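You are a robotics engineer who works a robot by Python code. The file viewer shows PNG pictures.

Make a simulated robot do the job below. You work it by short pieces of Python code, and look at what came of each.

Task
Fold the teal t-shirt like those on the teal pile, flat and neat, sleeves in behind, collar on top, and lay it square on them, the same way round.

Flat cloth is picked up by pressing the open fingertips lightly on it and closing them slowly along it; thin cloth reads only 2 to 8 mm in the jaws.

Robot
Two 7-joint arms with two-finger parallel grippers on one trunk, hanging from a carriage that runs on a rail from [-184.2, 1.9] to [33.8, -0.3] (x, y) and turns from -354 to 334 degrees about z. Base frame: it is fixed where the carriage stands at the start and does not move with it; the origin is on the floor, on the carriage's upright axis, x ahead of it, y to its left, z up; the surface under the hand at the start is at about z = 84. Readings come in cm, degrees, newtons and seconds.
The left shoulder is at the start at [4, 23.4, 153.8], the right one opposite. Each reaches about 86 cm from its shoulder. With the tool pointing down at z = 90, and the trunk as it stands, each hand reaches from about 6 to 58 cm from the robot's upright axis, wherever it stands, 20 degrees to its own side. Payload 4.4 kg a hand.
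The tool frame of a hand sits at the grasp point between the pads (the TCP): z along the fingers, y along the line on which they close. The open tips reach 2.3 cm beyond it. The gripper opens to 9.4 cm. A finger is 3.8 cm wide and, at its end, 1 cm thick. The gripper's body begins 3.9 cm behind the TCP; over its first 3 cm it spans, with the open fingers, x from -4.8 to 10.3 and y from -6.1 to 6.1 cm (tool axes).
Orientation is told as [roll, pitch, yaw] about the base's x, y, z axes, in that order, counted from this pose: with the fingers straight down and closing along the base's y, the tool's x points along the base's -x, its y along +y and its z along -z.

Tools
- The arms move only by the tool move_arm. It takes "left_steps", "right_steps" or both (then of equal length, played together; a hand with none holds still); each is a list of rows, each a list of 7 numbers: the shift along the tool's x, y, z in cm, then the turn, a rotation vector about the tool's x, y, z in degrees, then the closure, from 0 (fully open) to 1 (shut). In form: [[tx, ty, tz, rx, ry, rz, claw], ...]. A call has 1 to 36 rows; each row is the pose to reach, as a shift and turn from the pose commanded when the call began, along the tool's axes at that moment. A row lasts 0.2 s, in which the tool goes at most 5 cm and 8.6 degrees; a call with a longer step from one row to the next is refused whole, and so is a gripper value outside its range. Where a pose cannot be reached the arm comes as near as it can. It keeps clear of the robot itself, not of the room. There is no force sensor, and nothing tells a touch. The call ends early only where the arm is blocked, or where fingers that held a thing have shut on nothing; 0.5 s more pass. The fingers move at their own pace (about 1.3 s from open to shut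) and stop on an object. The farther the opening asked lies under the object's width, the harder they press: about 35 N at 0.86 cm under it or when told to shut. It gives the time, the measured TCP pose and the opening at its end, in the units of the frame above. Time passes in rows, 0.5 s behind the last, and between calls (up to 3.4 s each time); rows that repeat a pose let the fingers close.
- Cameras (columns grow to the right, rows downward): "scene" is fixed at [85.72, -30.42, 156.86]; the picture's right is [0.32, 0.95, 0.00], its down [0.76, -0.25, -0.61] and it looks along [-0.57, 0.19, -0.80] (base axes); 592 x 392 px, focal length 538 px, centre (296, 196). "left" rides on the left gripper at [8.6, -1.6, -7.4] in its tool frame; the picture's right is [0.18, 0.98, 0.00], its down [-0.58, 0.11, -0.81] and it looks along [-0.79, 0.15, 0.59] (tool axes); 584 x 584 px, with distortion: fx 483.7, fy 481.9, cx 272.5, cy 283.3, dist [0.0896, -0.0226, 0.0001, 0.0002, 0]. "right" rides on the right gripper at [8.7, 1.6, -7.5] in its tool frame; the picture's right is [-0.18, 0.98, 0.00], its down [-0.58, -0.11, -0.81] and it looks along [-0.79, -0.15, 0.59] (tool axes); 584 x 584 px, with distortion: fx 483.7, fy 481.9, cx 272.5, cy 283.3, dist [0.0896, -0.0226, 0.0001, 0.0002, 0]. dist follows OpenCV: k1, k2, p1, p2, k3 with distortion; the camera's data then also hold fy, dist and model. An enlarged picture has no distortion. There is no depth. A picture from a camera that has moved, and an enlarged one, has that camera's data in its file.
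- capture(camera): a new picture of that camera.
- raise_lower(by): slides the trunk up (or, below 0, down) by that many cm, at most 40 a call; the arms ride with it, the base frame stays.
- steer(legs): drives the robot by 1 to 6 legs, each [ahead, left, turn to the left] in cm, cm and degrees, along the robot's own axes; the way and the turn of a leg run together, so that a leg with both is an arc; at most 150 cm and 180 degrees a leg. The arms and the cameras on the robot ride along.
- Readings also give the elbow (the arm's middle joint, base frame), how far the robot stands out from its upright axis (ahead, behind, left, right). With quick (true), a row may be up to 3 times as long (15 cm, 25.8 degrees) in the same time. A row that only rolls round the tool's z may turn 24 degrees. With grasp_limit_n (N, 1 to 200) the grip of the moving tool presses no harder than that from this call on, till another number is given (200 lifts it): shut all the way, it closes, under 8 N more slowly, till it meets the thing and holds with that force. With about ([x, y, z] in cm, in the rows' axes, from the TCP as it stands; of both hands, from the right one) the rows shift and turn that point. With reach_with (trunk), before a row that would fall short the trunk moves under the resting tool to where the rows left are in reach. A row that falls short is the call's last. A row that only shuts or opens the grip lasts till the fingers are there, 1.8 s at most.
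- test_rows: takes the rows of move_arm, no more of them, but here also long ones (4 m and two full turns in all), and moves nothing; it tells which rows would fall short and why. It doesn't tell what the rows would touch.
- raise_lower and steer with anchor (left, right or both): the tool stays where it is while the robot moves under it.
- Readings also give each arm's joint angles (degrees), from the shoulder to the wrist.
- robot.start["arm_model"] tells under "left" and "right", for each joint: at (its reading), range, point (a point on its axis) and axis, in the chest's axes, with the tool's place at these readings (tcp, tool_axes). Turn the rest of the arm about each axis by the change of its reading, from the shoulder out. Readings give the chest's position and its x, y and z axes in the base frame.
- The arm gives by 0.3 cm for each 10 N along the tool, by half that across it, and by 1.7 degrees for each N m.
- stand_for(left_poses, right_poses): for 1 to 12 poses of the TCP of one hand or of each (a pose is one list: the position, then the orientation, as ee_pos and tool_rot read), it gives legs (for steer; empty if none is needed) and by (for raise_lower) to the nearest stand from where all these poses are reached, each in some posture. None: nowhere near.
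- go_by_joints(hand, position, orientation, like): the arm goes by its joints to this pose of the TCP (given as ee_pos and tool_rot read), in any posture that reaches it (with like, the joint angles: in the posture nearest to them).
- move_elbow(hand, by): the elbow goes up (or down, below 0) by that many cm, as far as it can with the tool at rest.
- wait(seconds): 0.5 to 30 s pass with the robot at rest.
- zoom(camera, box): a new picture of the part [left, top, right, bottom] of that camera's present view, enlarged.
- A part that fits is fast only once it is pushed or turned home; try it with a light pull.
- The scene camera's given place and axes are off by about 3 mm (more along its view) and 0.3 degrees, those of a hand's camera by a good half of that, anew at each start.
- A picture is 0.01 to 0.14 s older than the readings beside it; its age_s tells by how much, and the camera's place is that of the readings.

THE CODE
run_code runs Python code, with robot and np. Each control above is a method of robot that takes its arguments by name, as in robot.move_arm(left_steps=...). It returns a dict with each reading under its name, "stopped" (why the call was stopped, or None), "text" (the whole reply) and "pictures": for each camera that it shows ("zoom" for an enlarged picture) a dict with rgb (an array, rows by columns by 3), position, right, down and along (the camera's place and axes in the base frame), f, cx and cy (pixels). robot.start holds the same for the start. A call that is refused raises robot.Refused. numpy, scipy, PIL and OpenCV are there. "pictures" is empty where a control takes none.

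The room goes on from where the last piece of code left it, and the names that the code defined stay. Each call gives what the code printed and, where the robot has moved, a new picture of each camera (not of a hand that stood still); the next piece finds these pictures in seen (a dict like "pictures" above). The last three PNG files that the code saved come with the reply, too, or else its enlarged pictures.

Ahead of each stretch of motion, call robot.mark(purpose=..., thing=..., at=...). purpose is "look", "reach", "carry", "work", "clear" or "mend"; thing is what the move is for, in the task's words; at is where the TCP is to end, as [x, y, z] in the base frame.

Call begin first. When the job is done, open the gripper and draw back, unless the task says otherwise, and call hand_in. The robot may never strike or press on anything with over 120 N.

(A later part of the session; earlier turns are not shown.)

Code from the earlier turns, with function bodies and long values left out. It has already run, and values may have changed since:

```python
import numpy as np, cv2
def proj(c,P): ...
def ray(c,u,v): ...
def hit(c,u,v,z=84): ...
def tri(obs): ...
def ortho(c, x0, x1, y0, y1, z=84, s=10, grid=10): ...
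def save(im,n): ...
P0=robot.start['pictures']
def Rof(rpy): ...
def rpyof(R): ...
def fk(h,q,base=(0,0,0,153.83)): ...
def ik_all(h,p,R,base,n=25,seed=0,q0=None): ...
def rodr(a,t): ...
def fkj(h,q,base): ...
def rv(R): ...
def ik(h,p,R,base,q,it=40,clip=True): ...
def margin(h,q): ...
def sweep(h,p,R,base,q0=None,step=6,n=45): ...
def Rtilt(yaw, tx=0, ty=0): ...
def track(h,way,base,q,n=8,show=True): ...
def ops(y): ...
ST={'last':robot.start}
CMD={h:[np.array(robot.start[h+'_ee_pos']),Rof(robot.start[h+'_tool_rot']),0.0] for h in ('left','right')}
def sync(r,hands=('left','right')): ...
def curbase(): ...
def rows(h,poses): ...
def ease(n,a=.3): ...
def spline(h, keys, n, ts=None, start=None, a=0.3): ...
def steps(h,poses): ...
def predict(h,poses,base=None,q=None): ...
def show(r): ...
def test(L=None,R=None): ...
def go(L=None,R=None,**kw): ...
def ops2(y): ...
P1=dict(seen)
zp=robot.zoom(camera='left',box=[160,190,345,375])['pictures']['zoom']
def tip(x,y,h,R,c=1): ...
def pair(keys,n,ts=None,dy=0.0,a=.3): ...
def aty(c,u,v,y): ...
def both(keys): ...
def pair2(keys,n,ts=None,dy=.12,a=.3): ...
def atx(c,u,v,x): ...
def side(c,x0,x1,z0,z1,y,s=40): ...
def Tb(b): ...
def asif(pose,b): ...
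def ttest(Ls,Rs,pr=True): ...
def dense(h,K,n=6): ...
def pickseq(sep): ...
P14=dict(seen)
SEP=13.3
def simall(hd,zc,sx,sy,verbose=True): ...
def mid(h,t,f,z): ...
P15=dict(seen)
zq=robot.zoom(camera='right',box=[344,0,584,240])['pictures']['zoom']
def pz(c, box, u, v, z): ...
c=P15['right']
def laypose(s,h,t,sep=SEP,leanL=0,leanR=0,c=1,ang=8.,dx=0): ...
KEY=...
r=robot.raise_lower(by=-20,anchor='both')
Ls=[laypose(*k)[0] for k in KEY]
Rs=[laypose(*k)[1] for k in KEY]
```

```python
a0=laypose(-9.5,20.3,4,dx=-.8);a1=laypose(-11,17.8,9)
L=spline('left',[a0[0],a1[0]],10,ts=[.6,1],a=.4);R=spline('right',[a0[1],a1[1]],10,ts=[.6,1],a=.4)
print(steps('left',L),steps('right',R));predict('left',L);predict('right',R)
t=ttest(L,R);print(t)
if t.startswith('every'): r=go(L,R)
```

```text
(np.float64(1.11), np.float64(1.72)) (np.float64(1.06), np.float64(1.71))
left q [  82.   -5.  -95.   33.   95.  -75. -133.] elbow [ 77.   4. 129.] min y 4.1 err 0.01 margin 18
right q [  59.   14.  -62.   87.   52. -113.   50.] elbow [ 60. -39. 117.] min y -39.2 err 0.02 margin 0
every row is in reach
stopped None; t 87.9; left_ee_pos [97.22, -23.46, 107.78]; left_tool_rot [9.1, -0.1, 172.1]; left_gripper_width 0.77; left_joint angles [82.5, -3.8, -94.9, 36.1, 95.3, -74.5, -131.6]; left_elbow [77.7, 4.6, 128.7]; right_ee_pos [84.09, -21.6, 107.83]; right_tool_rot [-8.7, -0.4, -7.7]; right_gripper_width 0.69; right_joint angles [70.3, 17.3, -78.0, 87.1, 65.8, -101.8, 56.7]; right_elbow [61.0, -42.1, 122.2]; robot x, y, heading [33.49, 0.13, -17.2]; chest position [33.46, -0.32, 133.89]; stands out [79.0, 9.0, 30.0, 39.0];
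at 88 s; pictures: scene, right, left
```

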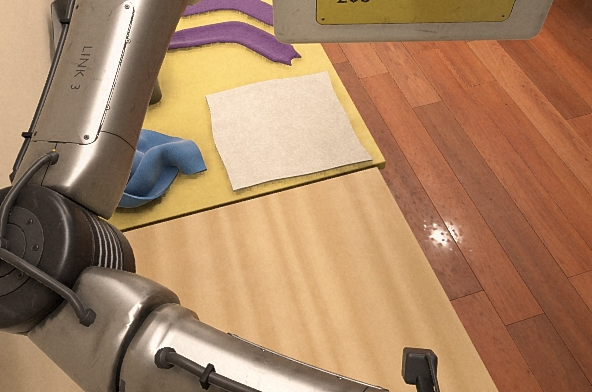

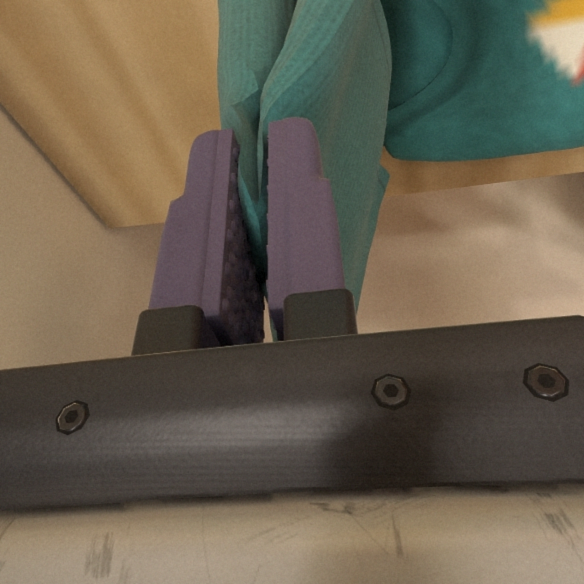

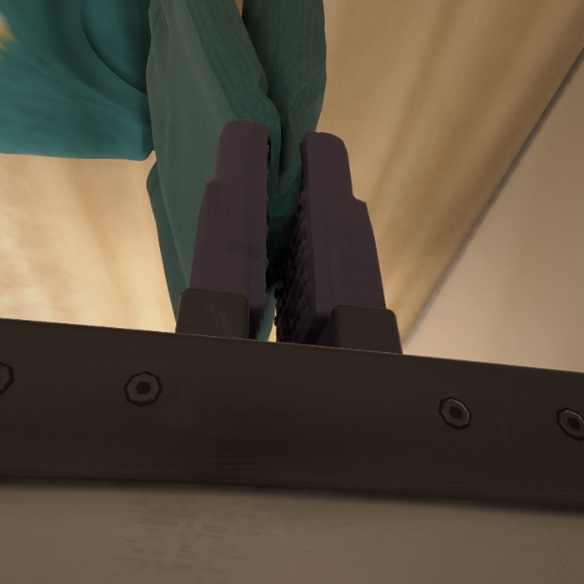

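```python
P16=dict(seen)
AX=np.array([np.sin(np.radians(8)),np.cos(np.radians(8)),0]);EX=np.array([AX[1],-AX[0],0]);O=np.array([92.15,-12,87.8])
def pf(p): d=np.array(p)-O;return np.array([d@EX,d@AX,d[2]])
def atlat(c,u,v,l):
    d=ray(c,u,v);p=np.asarray(c['position']);return pf(p+d*(l-(p-O)@EX)/(d@EX))
print('far hem',[atlat(P16['right'],*p,8.2) for p in [(389,175),(382,166)]])
print('near hem',[atlat(P16['left'],*p,-8.2) for p in [(147,180),(157,163)]])
print('pile far',[pf(hit(P16['right'],*p,87.8)) for p in [(392,154),(420,161),(500,157),(583,149)]])
print('pile near',[pf(hit(P16['left'],*p,87.8)) for p in [(148,158),(100,158),(0,153)]])
a=robot.zoom(camera='left',box=[60,0,300,240])['pictures']['zoom']['rgb']
b=robot.zoom(camera='right',box=[240,0,480,240])['pictures']['zoom']['rgb']
save(np.clip(np.hstack([a,b])*1.4,0,255).astype(np.uint8),'pinch.png')
```

```text
far hem [array([ 8.2 , -8.02,  1.33]), array([ 8.2 , -8.5 ,  0.41])]
near hem [array([-8.2 , -7.61,  1.69]), array([-8.2 , -8.3 , -0.03])]
pile far [array([ 7.55, -7.86,  0.  ]), array([ 8.29, -6.01,  0.  ]), array([ 8.32, -1.08,  0.  ]), array([8.07, 3.47, 0.  ])]
pile near [array([-7.77, -7.71,  0.  ]), array([-7.99, -4.64,  0.  ]), array([-8.04,  1.21,  0.  ])]
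at 89 s; pictures: pinch.png
```

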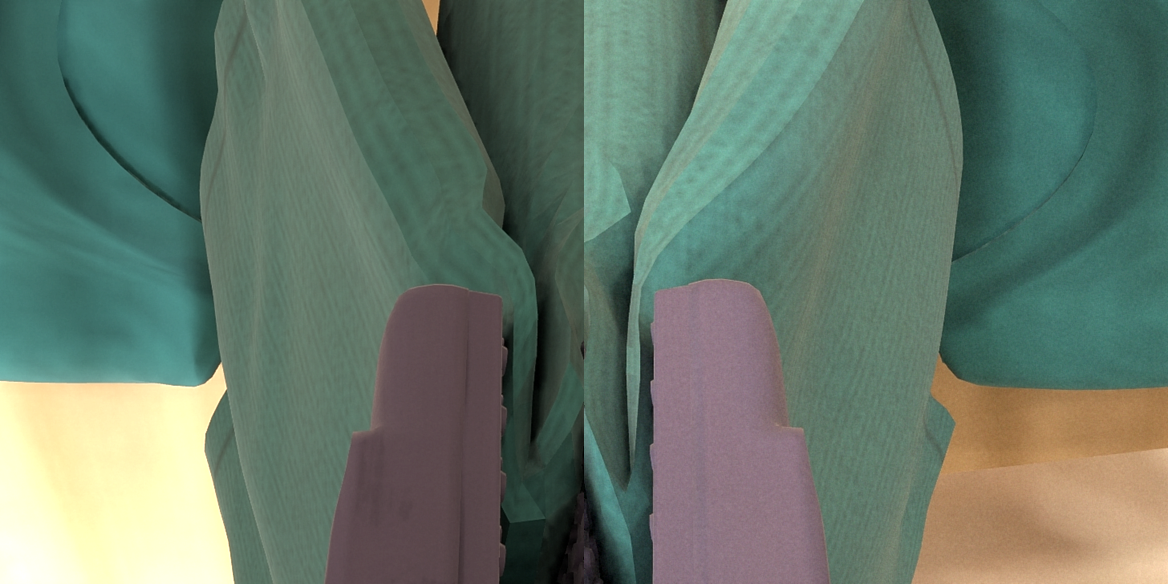

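```python
def laypath(keys,n,ts,a=.25):
    K=[laypose(*k) for k in keys]
    L=spline('left',[k[0] for k in K],n,ts=ts,a=a);R=spline('right',[k[1] for k in K],n,ts=ts,a=a)
    print(steps('left',L),steps('right',R));predict('left',L);predict('right',R)
    return L,R
L,R=laypath([(-10.7,15.9,13),(-7.8,13.6,15),(-4,10.9,16),(-1.5,8.9,17)],14,[.17,.46,.78,1])
robot.mark(purpose='carry',thing='folded teal t-shirt, lay it on the teal pile',at=[86.6,-3.5,91.7])
t=ttest(L,R);print(t)
if t.startswith('every'): r=go(L,R)
```

```text
(np.float64(1.41), np.float64(1.66)) (np.float64(1.41), np.float64(1.66))
left q [  74.   13.  -94.   51.   95.  -62. -135.] elbow [ 80.  16. 123.] min y 4.4 err 0.02 margin 18
right q [ 66.   0. -86.  69.  58. -99.  60.] elbow [ 64. -31. 119.] min y -41.8 err 0.02 margin 12
every row is in reach
stopped None; t 91.8; left_ee_pos [98.55, -13.74, 98.77]; left_tool_rot [17.1, 0.0, 172.2]; left_gripper_width 0.75; left_joint angles [73.7, 13.7, -93.5, 52.6, 94.0, -61.9, -134.5]; left_elbow [80.0, 15.8, 123.3]; right_ee_pos [85.46, -11.79, 98.82]; right_tool_rot [-16.9, -0.3, -7.9]; right_gripper_width 0.69; right_joint angles [65.2, -0.4, -85.8, 68.6, 56.5, -99.5, 59.5]; right_elbow [63.8, -30.8, 118.5]; robot x, y, heading [33.49, 0.13, -17.2]; chest position [33.46, -0.32, 133.93]; stands out [77.0, 9.0, 37.0, 29.0];
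at 92 s; pictures: scene, right, left
```

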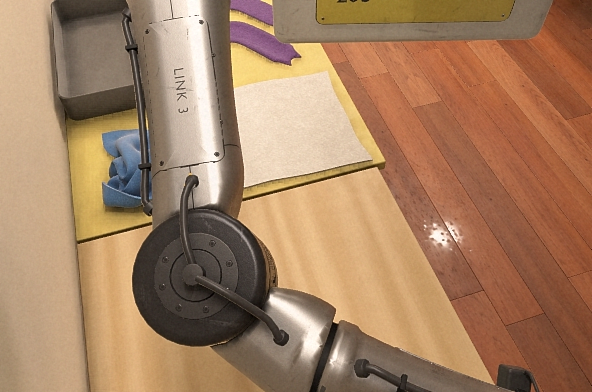

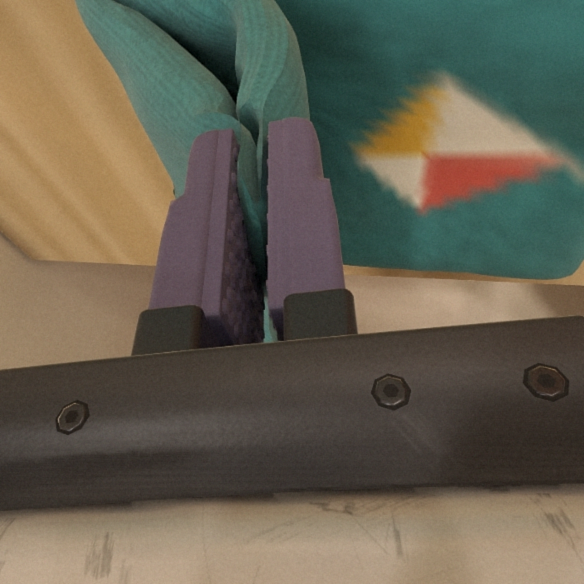

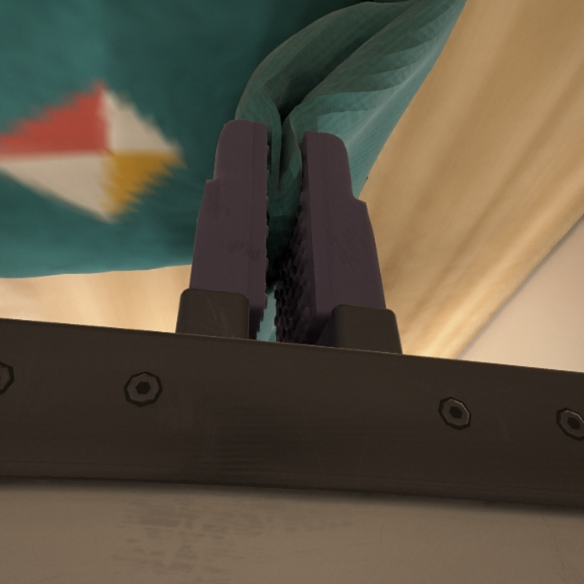

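```python
P17=dict(seen)
print(tri([(P17['right'],424,153),(P17['left'],107,152)]))
L,R=laypath([(2.3,5.8,18),(5.3,3.2,18),(7.1,1.8,18)],12,[.43,.78,1],a=.3)
t=ttest(L,R);print(t)
if t.startswith('every'): r=go(L,R)
```

```text
(array([ 92.5 , -10.08,  87.18]), [array([5.1, 0. ]), array([5.2, 0.1])])
(np.float64(1.36), np.float64(0.3)) (np.float64(1.36), np.float64(0.3))
left q [  67.   20.  -93.   51.   95.  -57. -145.] elbow [ 79.  21. 120.] min y 15.8 err 0.02 margin 27
right q [ 60. -18. -90.  41.  53. -90.  55.] elbow [ 63. -19. 117.] min y -30.6 err 0.01 margin 5
every row is in reach
stopped None; t 94.6; left_ee_pos [99.78, -5.19, 91.7]; left_tool_rot [17.9, -0.3, 172.2]; left_gripper_width 0.77; left_joint angles [67.1, 21.0, -93.0, 51.6, 95.4, -57.0, -144.6]; left_elbow [79.09, 21.0, 119.7]; right_ee_pos [86.71, -3.33, 91.76]; right_tool_rot [-17.7, -0.2, -7.8]; right_gripper_width 0.69; right_joint angles [59.8, -18.9, -88.7, 40.0, 51.8, -89.8, 53.9]; right_elbow [63.2, -18.4, 116.6]; robot x, y, heading [33.49, 0.13, -17.2]; chest position [33.47, -0.33, 133.91]; stands out [76.0, 9.0, 41.0, 31.0];
at 95 s; pictures: scene, right, left
```

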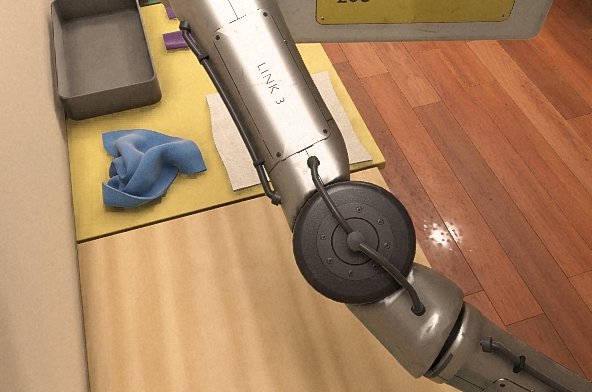

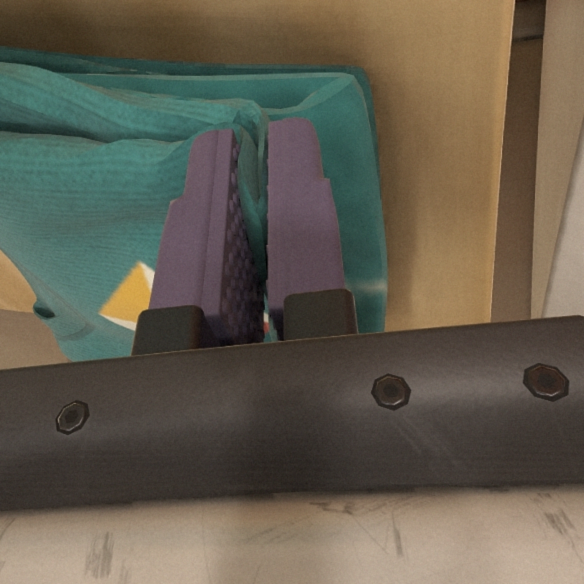

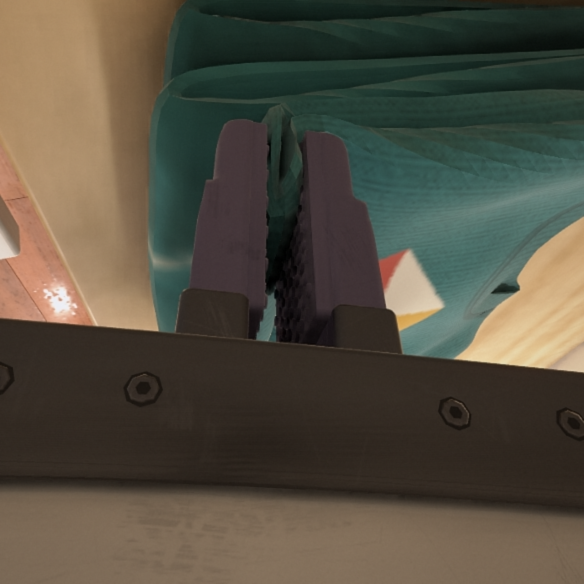

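```python
P18=dict(seen)
a=robot.zoom(camera='left',box=[340,180,584,424])['pictures']['zoom']
b=robot.zoom(camera='right',box=[0,180,244,424])['pictures']['zoom']
save(np.clip(np.hstack([a['rgb'],b['rgb']])*1.3,0,255).astype(np.uint8),'pinch.png')
p,e=tri([(P18['right'],99,314),(P18['left'],445,306)]);print('kite top',pf(p),e,' pile kite top',pf([91.9,-13.25,87.4]))
print('pile fold edge',[pf(hit(P18['right'],*p,87)) for p in [(374,120),(384,220),(387,300)]],[pf(hit(P18['left'],*p,87)) for p in [(152,120),(148,220),(152,280)]])
print('my near side',[atlat(P18['right'],*p,-8.2) for p in [(0,64),(100,88),(240,100),(0,132),(100,141)]])
print('my far side',[atlat(P18['left'],*p,8.2) for p in [(583,88),(440,96),(300,104),(583,127),(440,131)]])
```

```text
kite top [ 0.26 -1.28  3.06] [array([ 1.7, -1.2]), array([1.7, 1.3])]  pile kite top [-0.07 -1.27 -0.4 ]
pile fold edge [array([-6.79,  9.39, -0.8 ]), array([-2.87,  9.68, -0.8 ]), array([ 1.96,  9.81, -0.8 ])] [array([ 6.84,  9.81, -0.8 ]), array([ 2.98,  9.99, -0.8 ]), array([-0.45,  9.9 , -0.8 ])]
my near side [array([-8.2 , -2.53, -0.86]), array([-8.2 ,  1.8 ,  0.15]), array([-8.2 ,  6.24,  0.46]), array([-8.2 , -0.21,  2.29]), array([-8.2 ,  3.04,  2.34])]
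my far side [array([ 8.2 , -3.28,  0.34]), array([8.2 , 2.01, 0.41]), array([8.2 , 6.34, 0.53]), array([ 8.2 , -1.83,  2.11]), array([8.2 , 2.83, 1.86])]
at 95 s; pictures: pinch.png
```

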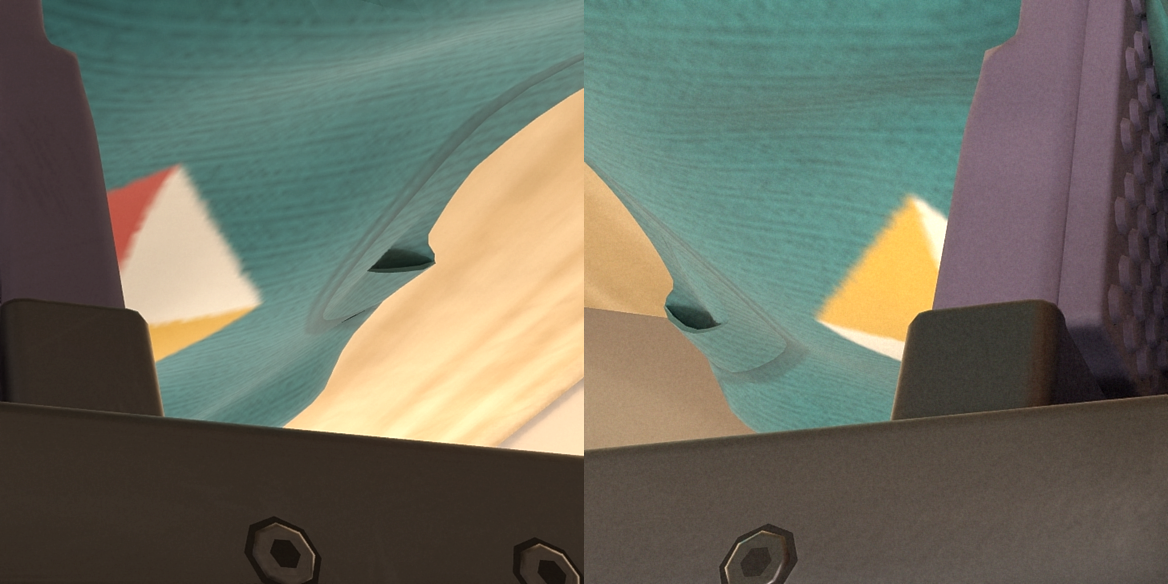

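```python
c3=1-2.8/9.4
keys=[(7.3,1.85,18,c3),(7.7,2.0,18,c3),(8.0,2.2,18,c3),(8.3,2.6,18,c3),(8.8,3.4,18,c3),(9.4,4.6,17,c3),(9.8,6.2,14,.6),(9.6,8.2,10,.45),(8.8,10.3,6,.3),(7.6,12,3,.15),(6.5,13,1,0),(6,13.4,0,0)]
K=[laypose(s,h,t,c=c) for s,h,t,c in keys];L=[k[0] for k in K];R=[k[1] for k in K]
print(steps('left',L),steps('right',R));predict('left',L);predict('right',R)
t=ttest(L,R);print(t)
robot.mark(purpose='clear',thing='folded teal t-shirt on the pile',at=[float(v) for v in R[-1][0]])
if t.startswith('every'): r=go(L,R)
```

```text
(np.float64(2.33), np.float64(4.0)) (np.float64(2.33), np.float64(4.0))
left q [  82.   18. -100.   60.   89.  -75. -128.] elbow [ 81.  19. 128.] min y 18.8 err 0.01 margin 27
right q [ 64.  -2. -76.  71.  61. -95.  60.] elbow [ 64. -29. 118.] min y -29.1 err 0.01 margin 3
every row is in reach
stopped None; t 97.6; left_ee_pos [99.48, -6.98, 103.44]; left_tool_rot [-0.1, -0.3, 172.1]; left_gripper_width 9.4; left_joint angles [81.5, 18.7, -99.7, 61.0, 89.1, -75.5, -127.6]; left_elbow [81.3, 18.8, 128.0]; right_ee_pos [86.38, -5.13, 103.54]; right_tool_rot [0.2, -0.2, -7.9]; right_gripper_width 9.4; right_joint angles [64.9, -2.9, -76.7, 70.9, 61.5, -94.1, 60.2]; right_elbow [64.3, -29.3, 118.7]; robot x, y, heading [33.49, 0.13, -17.2]; chest position [33.46, -0.32, 133.85]; stands out [76.0, 9.0, 40.0, 30.0];
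at 98 s; pictures: scene, right, left
```

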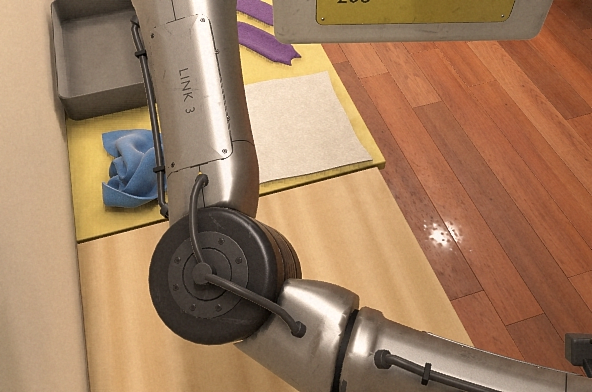

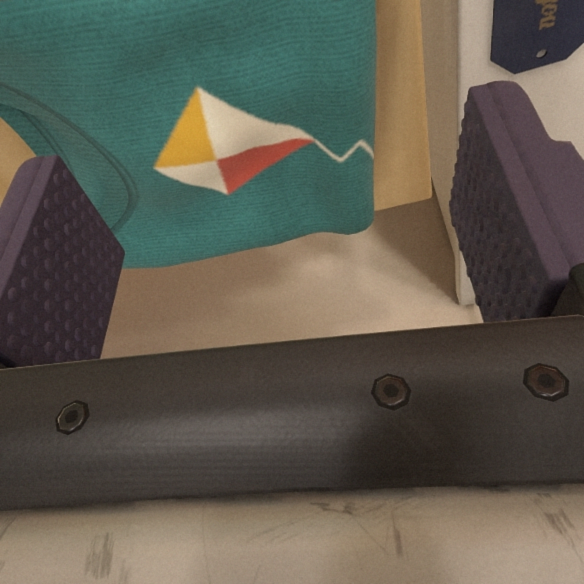

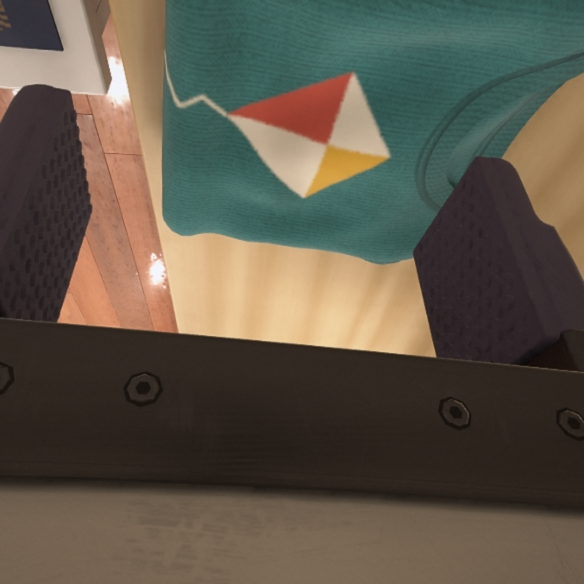

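```python
P19=dict(seen)
for n,a,b in [('top',(154,169),(390,157)),('near',(199,87),(303,198)),('far',(227,195),(353,71)),('ctr',(218,161),(327,143)),('tail',(313,138),(228,114)),('s1',(341,160),(203,97)),('s2',(362,142),(180,106)),('neck',(137,203),(417,176))]:
    p,e=tri([(P19['right'],*a),(P19['left'],*b)]);print(n,pf(p),e)
print('fold edge',[pf(hit(P19['right'],*p,89)) for p in [(376,0),(375,120),(373,222)]],[pf(hit(P19['left'],*p,89)) for p in [(166,0),(163,120),(165,222)]])
print('far edge',[pf(hit(P19['right'],*p,90)) for p in [(130,268),(230,253),(350,233)]],'near',[pf(hit(P19['left'],*p,90)) for p in [(180,234),(290,247),(385,264)]])
save(np.hstack([ortho(P19[h],80,105,-26,2,z=90.3,s=20,grid=5) for h in ('left','right')]),'a.png')
```

```text
top [ 0.29 -1.33  3.14] [array([ 2.4, -1. ]), array([2.4, 1.1])]
near [-3.53  2.29  2.85] [array([ 2.5, -0.8]), array([1.9, 0.7])]
far [3.75 1.65 2.04] [array([ 2.9, -1. ]), array([3.6, 1.3])]
ctr [0.49 2.04 3.02] [array([ 2.3, -0.7]), array([2.3, 0.8])]
tail [0.65 7.02 2.2 ] [array([ 2.7, -0.5]), array([2.8, 0.6])]
s1 [1.78 8.29 2.87] [array([ 2. , -0.3]), array([2.3, 0.4])]
s2 [0.99 9.36 2.7 ] [array([ 1.2, -0.1]), array([1.3, 0.2])]
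neck [ 0.81 -2.21  4.95] [array([ 2.1, -1. ]), array([2.2, 1.1])]
fold edge [array([-4.88, 10.19,  1.2 ]), array([ 0.93, 10.13,  1.2 ]), array([8.67, 9.92, 1.2 ])] [array([ 4.79, 10.24,  1.2 ]), array([-1.06, 10.4 ,  1.2 ]), array([-8.83, 10.28,  1.2 ])]
far edge [array([ 9.1 , -6.86,  2.2 ]), array([8.8 , 0.34, 2.2 ]), array([8.32, 8.37, 2.2 ])] near [array([-8.67,  9.22,  2.2 ]), array([-8.59,  2.04,  2.2 ]), array([-9.15, -4.76,  2.2 ])]
at 98 s; pictures: a.png
```

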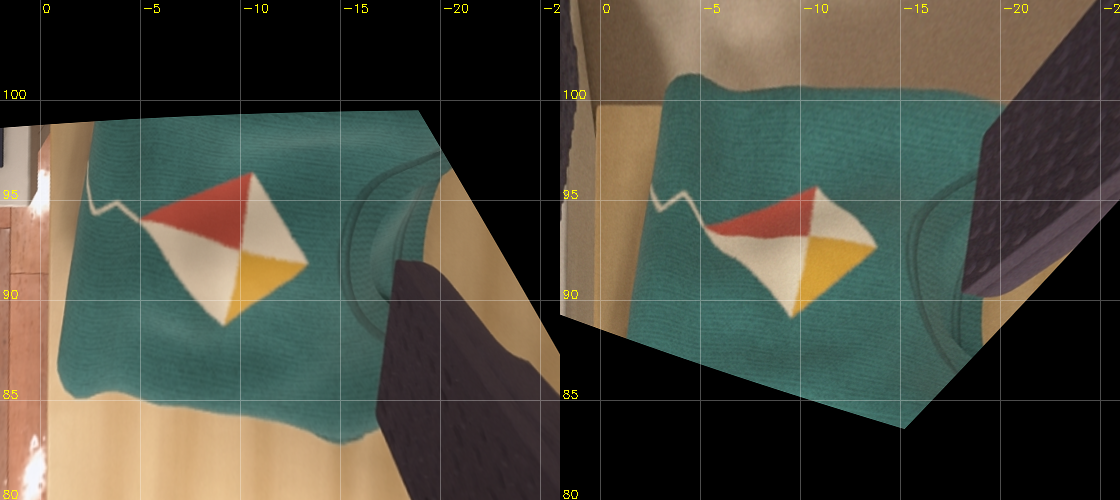

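```python
robot.mark(purpose='clear',thing='folded teal t-shirt on the pile',at=[66,-28,109])
r=robot.raise_lower(by=19);sync(r);show(r)
R=spline('right',[([66,-28,109],Rtilt(30),0)],14)
print(steps('right',R));predict('right',R)
t=robot.test_rows(right_steps=rows('right',R))['text'];print(t)
```

```text
stopped None; t 100.5; left_ee_pos [99.57, -6.97, 122.33]; left_tool_rot [0.0, -0.3, 172.0]; left_gripper_width 9.4; left_joint angles [82.0, 18.5, -100.8, 60.7, 90.1, -74.8, -127.9]; left_elbow [81.3, 18.7, 147.2]; right_ee_pos [86.41, -5.09, 122.41]; right_tool_rot [0.2, -0.2, -7.9]; right_gripper_width 9.4; right_joint angles [65.5, -2.9, -77.8, 70.6, 62.5, -93.3, 60.6]; right_elbow [64.4, -29.4, 138.0]; robot x, y, heading [33.49, 0.13, -17.2]; chest position [33.46, -0.32, 152.84]; stands out [76.0, 9.0, 40.0, 30.0]; 
(np.float64(3.41), np.float64(3.86))
right q [ 53.  42. -91. 110.  54. -76.  25.] elbow [ 46. -52. 135.] min y -52.3 err 0.02 margin 22
every row is in reach
at 100 s; pictures: scene, right, left
```

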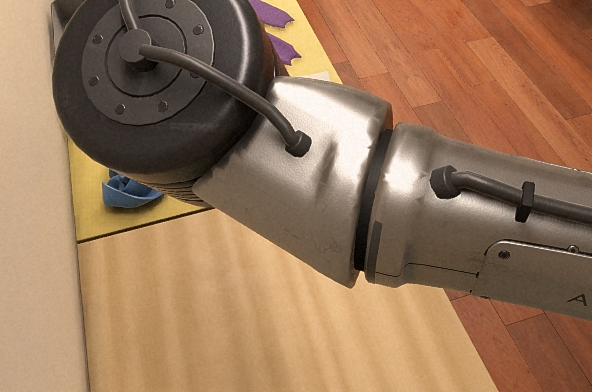

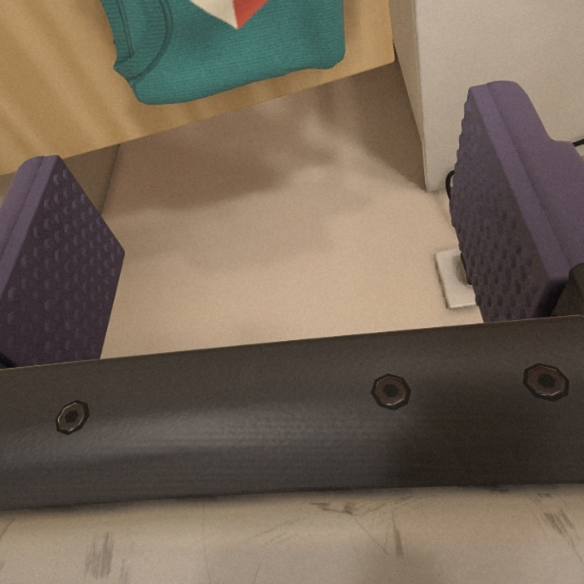

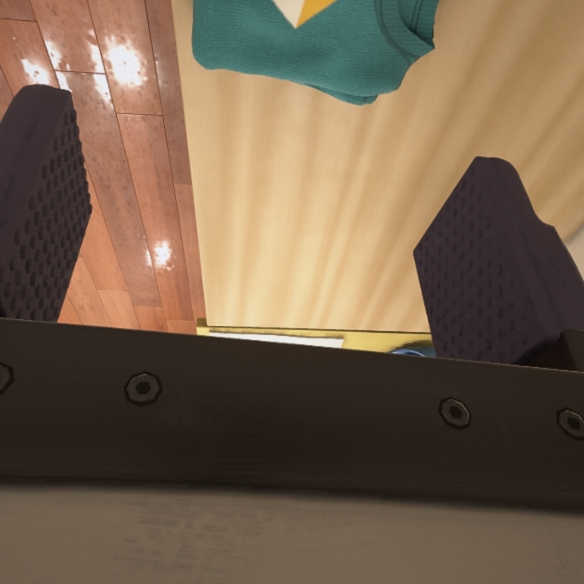

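```python
P20=dict(seen)
a=robot.zoom(camera='left',box=[180,0,450,270])['pictures']['zoom']
b=robot.zoom(camera='right',box=[90,0,360,270])['pictures']['zoom']
a2=robot.zoom(camera='left',box=[290,0,450,160])['pictures']['zoom']
save(np.hstack([ortho(z,78,105,-26,2,z=89.3,s=20,grid=5) for z in (a,b)]),'a.png');save(a2['rgb'],'b.png')
q0=np.array(ST['last']['right_joint angles']);bs=curbase()
for tgt,yaw in (([66,-28,109],30),([68,-26,108],25)):
    o=sweep('right',tgt,Rtilt(yaw),bs,q0=q0,n=25,step=8)
    for q,e in o[::3]:
        path=[fkj('right',q0+(q-q0)*t,bs) for t in np.linspace(0,1,15)]
        print(q.round(0),e.round(0),'min elbow y %.1f'%min(p[2][3][1] for p in path),'min z %.1f'%min(p[0][2] for p in path),'mid',path[7][0].round(0))
```

```text
[  92.   23. -147.  110.   66.  -38.   51.] [ 60. -46. 152.] min elbow y -46.3 min z 109.0 mid [ 81. -12. 115.]
[  84.   32. -133.  110.   64.  -50.   43.] [ 56. -50. 147.] min elbow y -50.2 min z 109.0 mid [ 81. -15. 115.]
[  73.   38. -117.  110.   61.  -61.   36.] [ 52. -52. 142.] min elbow y -52.2 min z 109.0 mid [ 81. -17. 115.]
[  61.   42. -101.  110.   57.  -71.   30.] [ 48. -53. 138.] min elbow y -52.7 min z 109.0 mid [ 80. -18. 114.]
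[ 44.  42. -79. 110.  51. -82.  21.] [ 44. -51. 132.] min elbow y -51.3 min z 109.0 mid [ 79. -18. 114.]
[ 32.  38. -63. 110.  45. -91.  13.] [ 41. -49. 127.] min elbow y -48.8 min z 109.0 mid [ 78. -17. 113.]
[ 21.  33. -48. 110.  37. -98.   4.] [ 38. -45. 123.] min elbow y -44.8 min z 109.0 mid [ 78. -15. 113.]
[  13.   24.  -35.  110.   28. -105.   -6.] [ 36. -40. 119.] min elbow y -39.5 min z 109.0 mid [ 78. -13. 114.]
[   7.   14.  -23.  110.   17. -110.  -19.] [ 35. -33. 117.] min elbow y -33.2 min z 109.0 mid [ 79. -11. 116.]
[   3.    3.  -13.  110.    4. -112.  -33.] [ 35. -26. 116.] min elbow y -28.8 min z 109.0 mid [ 81.  -9. 118.]
[   1.   -8.   -4.  110.   -8. -112.  -46.] [ 36. -20. 116.] min elbow y -28.8 min z 109.0 mid [ 83.  -7. 121.]
[   2.  -19.    6.  110.  -21. -109.  -60.] [ 38. -13. 118.] min elbow y -28.8 min z 109.0 mid [ 85.  -5. 124.]
[  91.   19. -146.  106.   70.  -37.   55.] [ 62. -44. 151.] min elbow y -43.9 min z 108.0 mid [ 82. -11. 115.]
[  82.   28. -132.  106.   66.  -50.   48.] [ 58. -48. 146.] min elbow y -48.0 min z 108.0 mid [ 82. -14. 115.]
[  72.   34. -117.  106.   62.  -61.   41.] [ 54. -50. 141.] min elbow y -50.2 min z 108.0 mid [ 81. -16. 115.]
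[  60.   37. -101.  106.   57.  -71.   35.] [ 50. -51. 136.] min elbow y -50.7 min z 108.0 mid [ 81. -16. 114.]
[ 44.  37. -79. 106.  50. -83.  26.] [ 46. -49. 130.] min elbow y -49.2 min z 108.0 mid [ 80. -16. 114.]
[ 32.  34. -63. 106.  43. -91.  18.] [ 43. -47. 126.] min elbow y -46.5 min z 108.0 mid [ 79. -15. 113.]
[ 22.  28. -48. 106.  35. -99.   8.] [ 40. -42. 122.] min elbow y -42.4 min z 108.0 mid [ 79. -14. 114.]
[  14.   19.  -35.  106.   25. -105.   -3.] [ 38. -37. 119.] min elbow y -37.0 min z 108.0 mid [ 79. -12. 114.]
[   8.   10.  -24.  106.   13. -109.  -15.] [ 37. -31. 116.] min elbow y -30.7 min z 108.0 mid [ 80. -10. 116.]
[   4.   -1.  -13.  106.    0. -110.  -29.] [ 36. -24. 116.] min elbow y -28.8 min z 108.0 mid [ 82.  -8. 118.]
[   3.  -12.   -3.  106.  -13. -109.  -42.] [ 37. -17. 116.] min elbow y -28.8 min z 108.0 mid [ 84.  -5. 121.]
at 100 s; pictures: a.png, b.png
```

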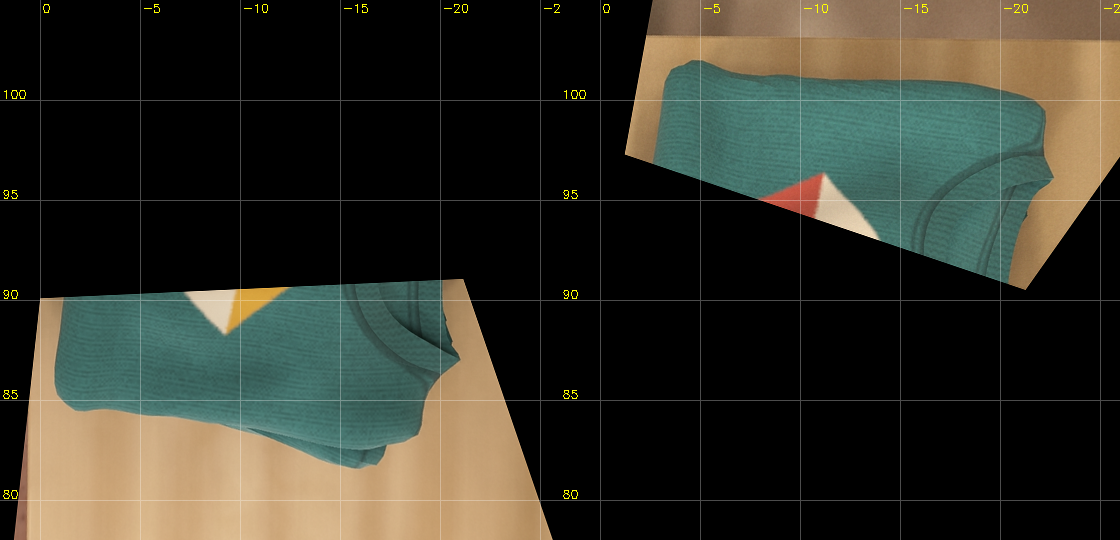

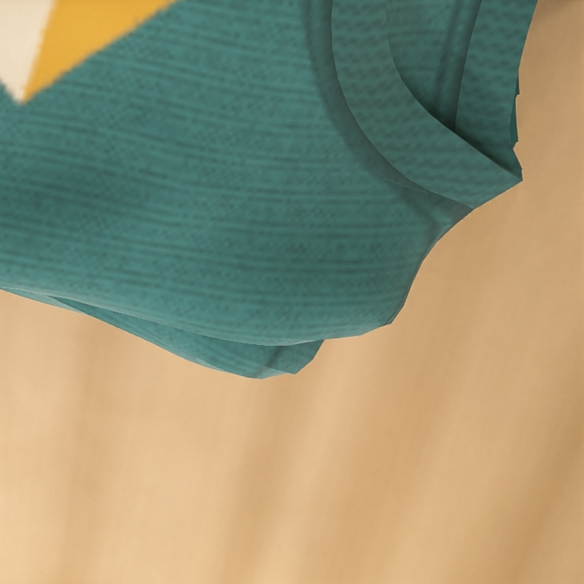

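```python
tgt=[72,-26,111];Rt=Rtilt(32)
o=sweep('right',tgt,Rt,bs,q0=q0,n=25,step=8)
q,e=min(o,key=lambda a:abs(a[1][1]+34)+(100 if a[1][2]>128 else 0))
path=[fkj('right',q0+(q-q0)*t,bs) for t in np.linspace(0,1,15)]
print(q.round(0),e,min(p[2][3][1] for p in path),margin('right',q).min())
cam=dict(P20['right']);M=Rt@CMD['right'][1].T
cam.update(position=np.array(tgt)+M@(cam['position']-CMD['right'][0]),right=M@cam['right'],down=M@cam['down'],along=M@cam['along'])
print(proj(cam,[[81,-16,88],[85,-2,89],[102,-3,90],[100,-22,89],[84,-19,84],[86,-2,84]]))
robot.mark(purpose='clear',thing='folded teal t-shirt on the pile',at=tgt)
r=robot.go_by_joints(hand='right',position=tgt,orientation=[0,0,32],like=[float(v) for v in q]);sync(r);show(r)
```

```text
[  18.   13.  -30.  102.   21. -110.  -15.] [ 41.54 -34.22 118.61] -34.224732803993135 4.6592528493865615
[[356.66 113.16]
 [481.82 210.98]
 [367.87 318.74]
 [204.59 261.54]
 [298.92 101.81]
 [460.32 179.18]]
stopped None; t 102.9; left_ee_pos [99.59, -6.95, 122.39]; left_tool_rot [0.0, -0.3, 172.1]; left_gripper_width 9.4; left_joint angles [82.0, 18.5, -100.8, 60.6, 90.1, -74.8, -127.8]; left_elbow [81.4, 18.7, 147.2]; right_ee_pos [72.02, -26.01, 111.02]; right_tool_rot [0.0, 0.1, 31.9]; right_gripper_width 9.4; right_joint angles [18.2, 13.0, -31.2, 102.0, 21.5, -110.3, -14.0]; right_elbow [41.6, -34.6, 118.7]; robot x, y, heading [33.49, 0.13, -17.2]; chest position [33.47, -0.33, 152.9]; stands out [76.0, 9.0, 40.0, 37.0];
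at 103 s; pictures: scene, right
```

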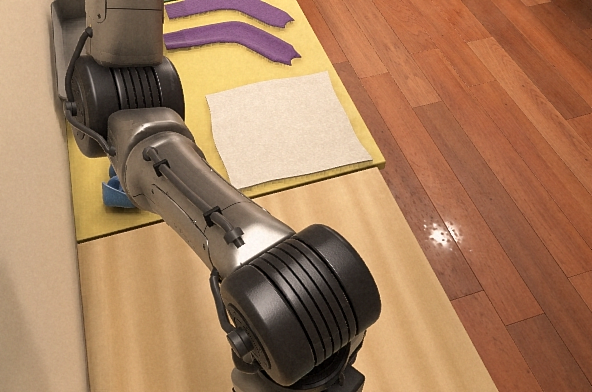

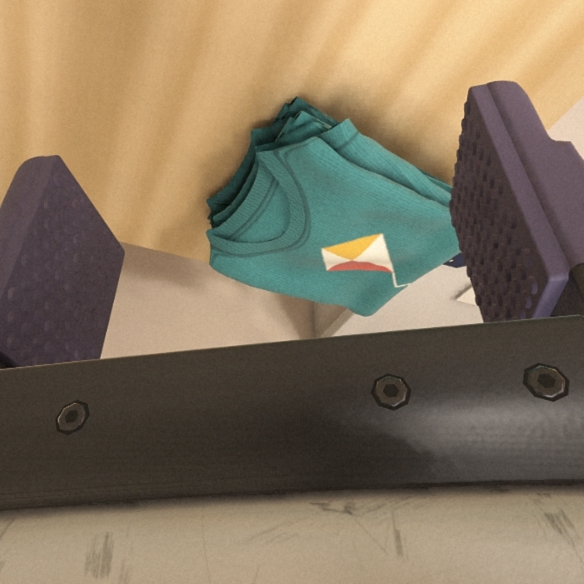

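```python
P21=dict(seen)
zf=robot.zoom(camera='right',box=[190,65,470,345])['pictures']['zoom']
zg=robot.zoom(camera='right',box=[240,80,390,230])['pictures']['zoom']
zh=robot.zoom(camera='right',box=[190,130,340,280])['pictures']['zoom']
save(np.ascontiguousarray(zf['rgb'][::-1,::-1]),'a.png');save(np.ascontiguousarray(zg['rgb'][::-1,::-1]),'b.png');save(np.ascontiguousarray(zh['rgb'][::-1,::-1]),'c.png')
```

```text
at 103 s; pictures: a.png, b.png, c.png
```

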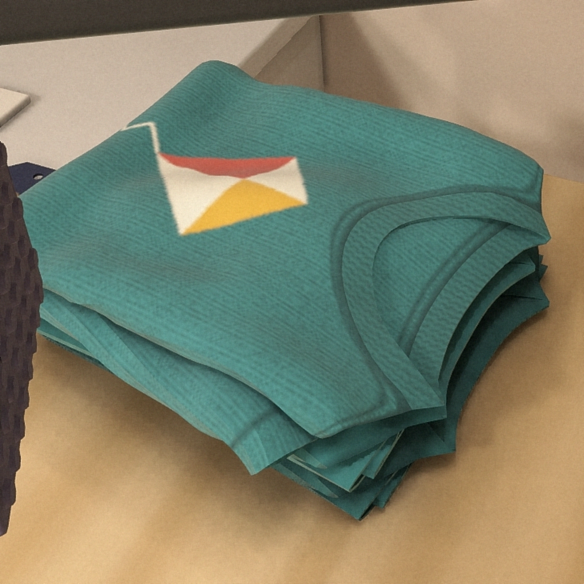

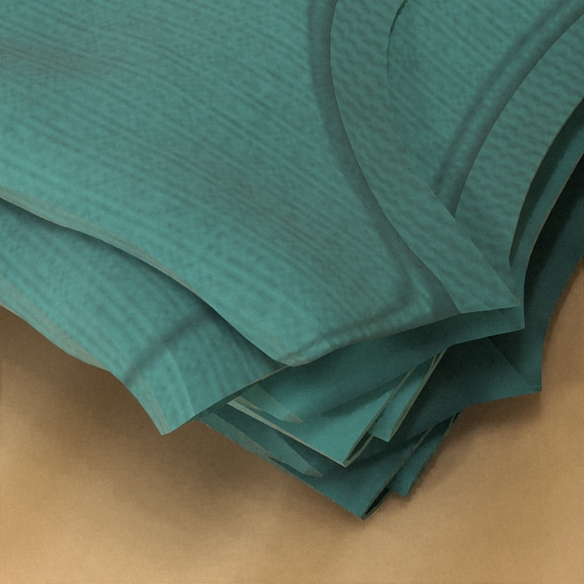

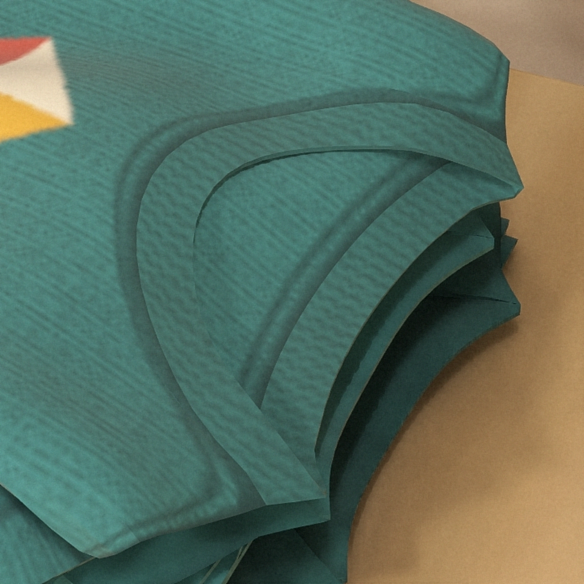

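```python
F=lambda u,v:(583-u,583-v)
for n,o in [('hem corner',[(zg,*F(163,435)),(a2,298,373)]),('hem stitch',[(zg,*F(125,382)),(a2,260,378)]),('shoulder near',[(zg,*F(285,365)),(a2,391,324)]),('collar near',[(zg,*F(519,306)),(a2,522,180)]),
            ('collar far',[(zh,*F(523,188)),(P20['right'],113,66)]),('shoulder far',[(zh,*F(509,62)),(P20['right'],140,101)]),
            ('pile collar near',[(zg,*F(524,328)),(zp,33,270)]),('pile low collar',[(zg,*F(541,390)),(zp,32,232)]),('pile hem corner',[(zg,*F(346,466)),(zp,62,186)]),('pile low hem corner',[(zg,*F(364,519)),(zp,64,150)]),
            ('pile collar far',[(zh,*F(494,247)),(zp,81,392)]),
            ('kite top',[(zf,*F(306,203)),(P19['left'],390,157),(P19['right'],154,169)]),('front neck',[(zh,*F(196,225)),(P19['left'],449,178)])]:
    p,e=tri(o);print(n,pf(p),p,e)
```

```text
hem corner [-10.08  -6.34   0.95] [ 81.29 -16.88  88.75] [array([-10.7,   0.6]), array([-7.2,  3.3])]
hem stitch [-9.92 -5.31  1.61] [ 81.59 -15.88  89.41] [array([-4.2,  0.2]), array([-2.9,  1.4])]
shoulder near [-8.03 -7.82  1.57] [ 83.11 -18.62  89.37] [array([-17.3,   1.5]), array([-12.7,   5.2])]
collar near [ -4.25 -10.2    0.5 ] [ 86.52 -21.51  88.3 ] [array([ 6.5, -0.7]), array([ 5.5, -1.6])]
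collar far [  5.62 -10.29   0.79] [ 96.28 -22.97  88.59] [array([ 2.8, -2.4]), array([-0.3,  1. ])]
shoulder far [ 8.31 -8.74  2.13] [ 99.16 -21.82  89.93] [array([-0.1,  0.2]), array([-0. , -0.1])]
pile collar near [ -3.59 -10.12  -0.79] [ 87.19 -21.52  87.01] [array([0.8, 5. ]), array([-1.4, -2.1])]
pile low collar [ -3.37 -10.46  -2.87] [ 87.36 -21.89  84.93] [array([0.8, 4.5]), array([-1.3, -1.8])]
pile hem corner [-7.61 -8.36 -1.6 ] [ 83.45 -19.22  86.2 ] [array([0.6, 4.1]), array([-1.2, -1.6])]
pile low hem corner [-7.36 -8.54 -3.61] [ 83.67 -19.43  84.19] [array([0.5, 3.2]), array([-0.9, -1.3])]
pile collar far [ 5.55 -9.78 -1.03] [ 96.28 -22.46  86.77] [array([0.7, 5.2]), array([-1.2, -2.4])]
kite top [ 0.32 -1.38  3.09] [ 92.28 -13.41  90.89] [array([2. , 0.2]), array([3.5, 0.2]), array([ 1.8, -0.9])]
front neck [-0.77 -5.21  2.63] [ 90.66 -17.05  90.43] [array([ 7.2, -0.8]), array([ 3. , -0.8])]
at 103 s; pictures: none, as the robot has not moved
```

```python
def nudge(lat,s,z,lean=8,c=1-1.8/9.4):
    # lat, z: place of the fingers' front tip corner in the pile's frame
    R=rodr([0,0,1],np.radians(-8))@rodr([0,1,0],np.radians(-lean))@Rof([0,0,0])
    p=O+lat*EX+s*AX;p[2]=z
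    return (p-2.3*R[:,2]+1.9*R[:,0],R,c)
R=spline('right',[nudge(-13.2,-5.2,92),nudge(-11.6,-4.8,87.3)],15,ts=[.72,1])
R2=spline('right',[nudge(-8.3,-4.8,87.3)],8,start=R[-1])
print(steps('right',R),R2[-1][0]);predict('right',R+R2)
t=robot.test_rows(right_steps=rows('right',R+R2))['text'];print(t)
if t.startswith('every') and steps('right',R)[1]<8.6:
    robot.mark(purpose='reach',thing='hem corner of the folded teal t-shirt',at=[float(v) for v in R[-1][0]])
    r=go(None,R)
```

```text
(np.float64(3.16), np.float64(7.38)) [ 81.08 -15.29  89.31]
right q [ 27. -12. -28.  37.   0. -58.  21.] elbow [ 51. -20. 122.] min y -34.1 err 0.02 margin 5
every row is in reach
stopped None; t 106.3; left_ee_pos [99.58, -6.96, 122.39]; left_tool_rot [0.0, -0.3, 172.0]; left_gripper_width 9.4; left_joint angles [82.0, 18.5, -100.8, 60.7, 90.1, -74.8, -127.8]; left_elbow [81.4, 18.7, 147.2]; right_ee_pos [77.84, -14.72, 89.34]; right_tool_rot [-0.1, -8.2, -7.8]; right_gripper_width 1.92; right_joint angles [19.4, -9.4, -29.8, 49.1, -1.5, -62.9, 22.2]; right_elbow [46.6, -21.0, 119.2]; robot x, y, heading [33.49, 0.13, -17.2]; chest position [33.47, -0.33, 152.9]; stands out [76.0, 9.0, 40.0, 30.0];
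at 106 s; pictures: scene, right
```

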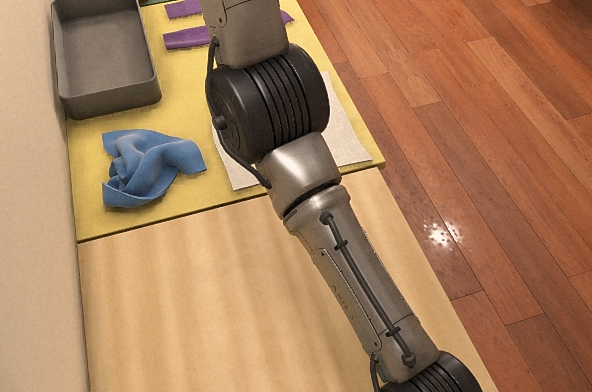

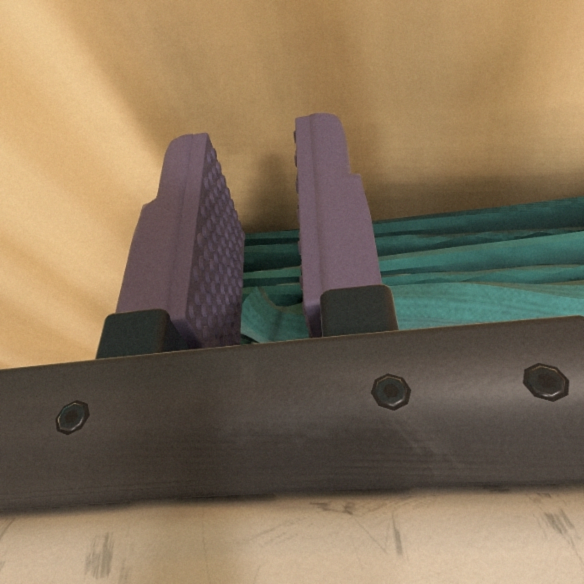

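```python
c=seen['right']
print([atlat(c,*p,-10) for p in [(250,288),(280,305),(400,284)]],[atlat(c,*p,-8) for p in [(260,232),(260,272),(560,200)]])
robot.mark(purpose='work',thing='hem corner of the folded teal t-shirt, tuck it level',at=[float(v) for v in R2[-1][0]])
r=go(None,R2)
```

```text
[array([-10.  ,  -6.05,   0.38]), array([-10.  ,  -5.1 ,   1.09]), array([-10.  ,  -1.44,   0.79])] [array([-8.  , -6.09, -3.12]), array([-8.  , -6.11, -1.33]), array([-8.  ,  4.49, -2.84])]
stopped None; t 108.4; left_ee_pos [99.57, -6.96, 122.39]; left_tool_rot [0.0, -0.3, 172.0]; left_gripper_width 9.4; left_joint angles [82.0, 18.5, -100.8, 60.7, 90.1, -74.8, -127.8]; left_elbow [81.4, 18.7, 147.2]; right_ee_pos [81.07, -15.2, 89.3]; right_tool_rot [-0.2, -8.2, -7.8]; right_gripper_width 1.82; right_joint angles [26.9, -12.2, -28.5, 36.1, -0.3, -57.6, 21.4]; right_elbow [51.1, -20.6, 121.8]; robot x, y, heading [33.49, 0.13, -17.2]; chest position [33.46, -0.33, 152.9]; stands out [76.0, 9.0, 40.0, 30.0];
at 108 s; pictures: scene, right
```

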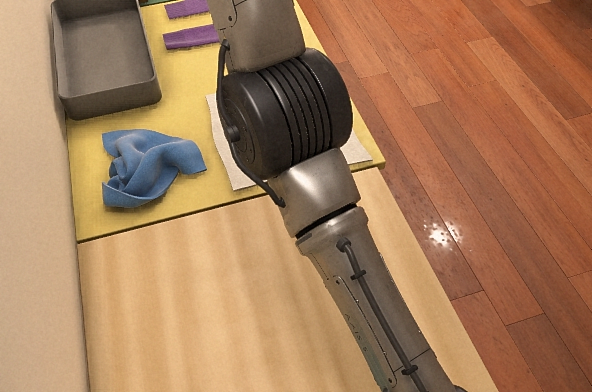

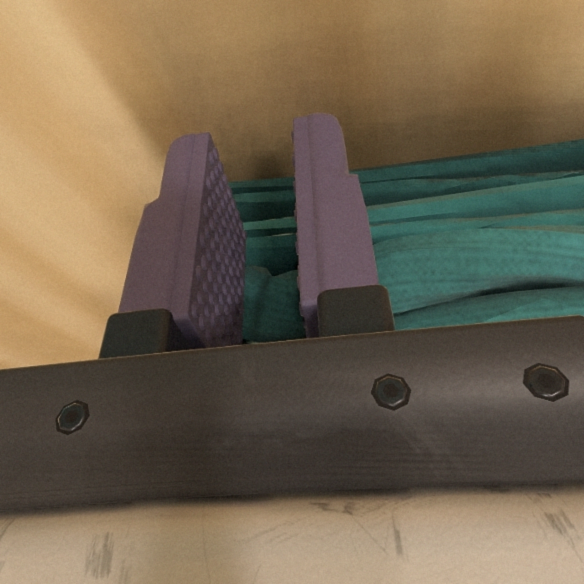

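```python
R=spline('right',[nudge(-11.3,-4.8,87.8),([74,-14.5,99],Rtilt(-2,-4),.35),([70,-15,111],Rtilt(8),0)],14,ts=[.22,.6,1])
print(steps('right',R));q=predict('right',R)
t=robot.test_rows(right_steps=rows('right',R))['text'];print(t)
if t.startswith('every') and fkj('right',q,curbase())[2][3][1]>-36:
    robot.mark(purpose='clear',thing='folded teal t-shirt on the pile',at=[70,-15,111])
    r=go(None,R)
    zf2=robot.zoom(camera='right',box=[120,50,440,370])['pictures']['zoom']
    a3=robot.zoom(camera='left',box=[180,0,450,270])['pictures']['zoom']
    save(np.ascontiguousarray(zf2['rgb'][::-1,::-1]),'a.png')
    save(np.hstack([ortho(z,78,105,-26,2,z=89.3,s=20,grid=5) for z in (a,a3)]),'b.png')
```

```text
(np.float64(3.25), np.float64(2.65))
right q [  11.   -1.  -33.  104.    5. -114.    9.] elbow [ 40. -24. 117.] min y -24.0 err 0.01 margin 1
every row is in reach
stopped None; t 111.6; left_ee_pos [99.57, -6.96, 122.39]; left_tool_rot [0.0, -0.3, 172.0]; left_gripper_width 9.4; left_joint angles [82.0, 18.5, -100.8, 60.7, 90.1, -74.8, -127.8]; left_elbow [81.4, 18.7, 147.2]; right_ee_pos [69.96, -14.96, 111.04]; right_tool_rot [-0.2, -0.1, 8.0]; right_gripper_width 9.4; right_joint angles [11.1, -1.4, -33.5, 104.3, 5.2, -114.2, 10.0]; right_elbow [40.4, -24.3, 116.7]; robot x, y, heading [33.49, 0.13, -17.2]; chest position [33.46, -0.33, 152.89]; stands out [76.0, 9.0, 40.0, 30.0];
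at 112 s; pictures: scene, right, a.png, b.png
```

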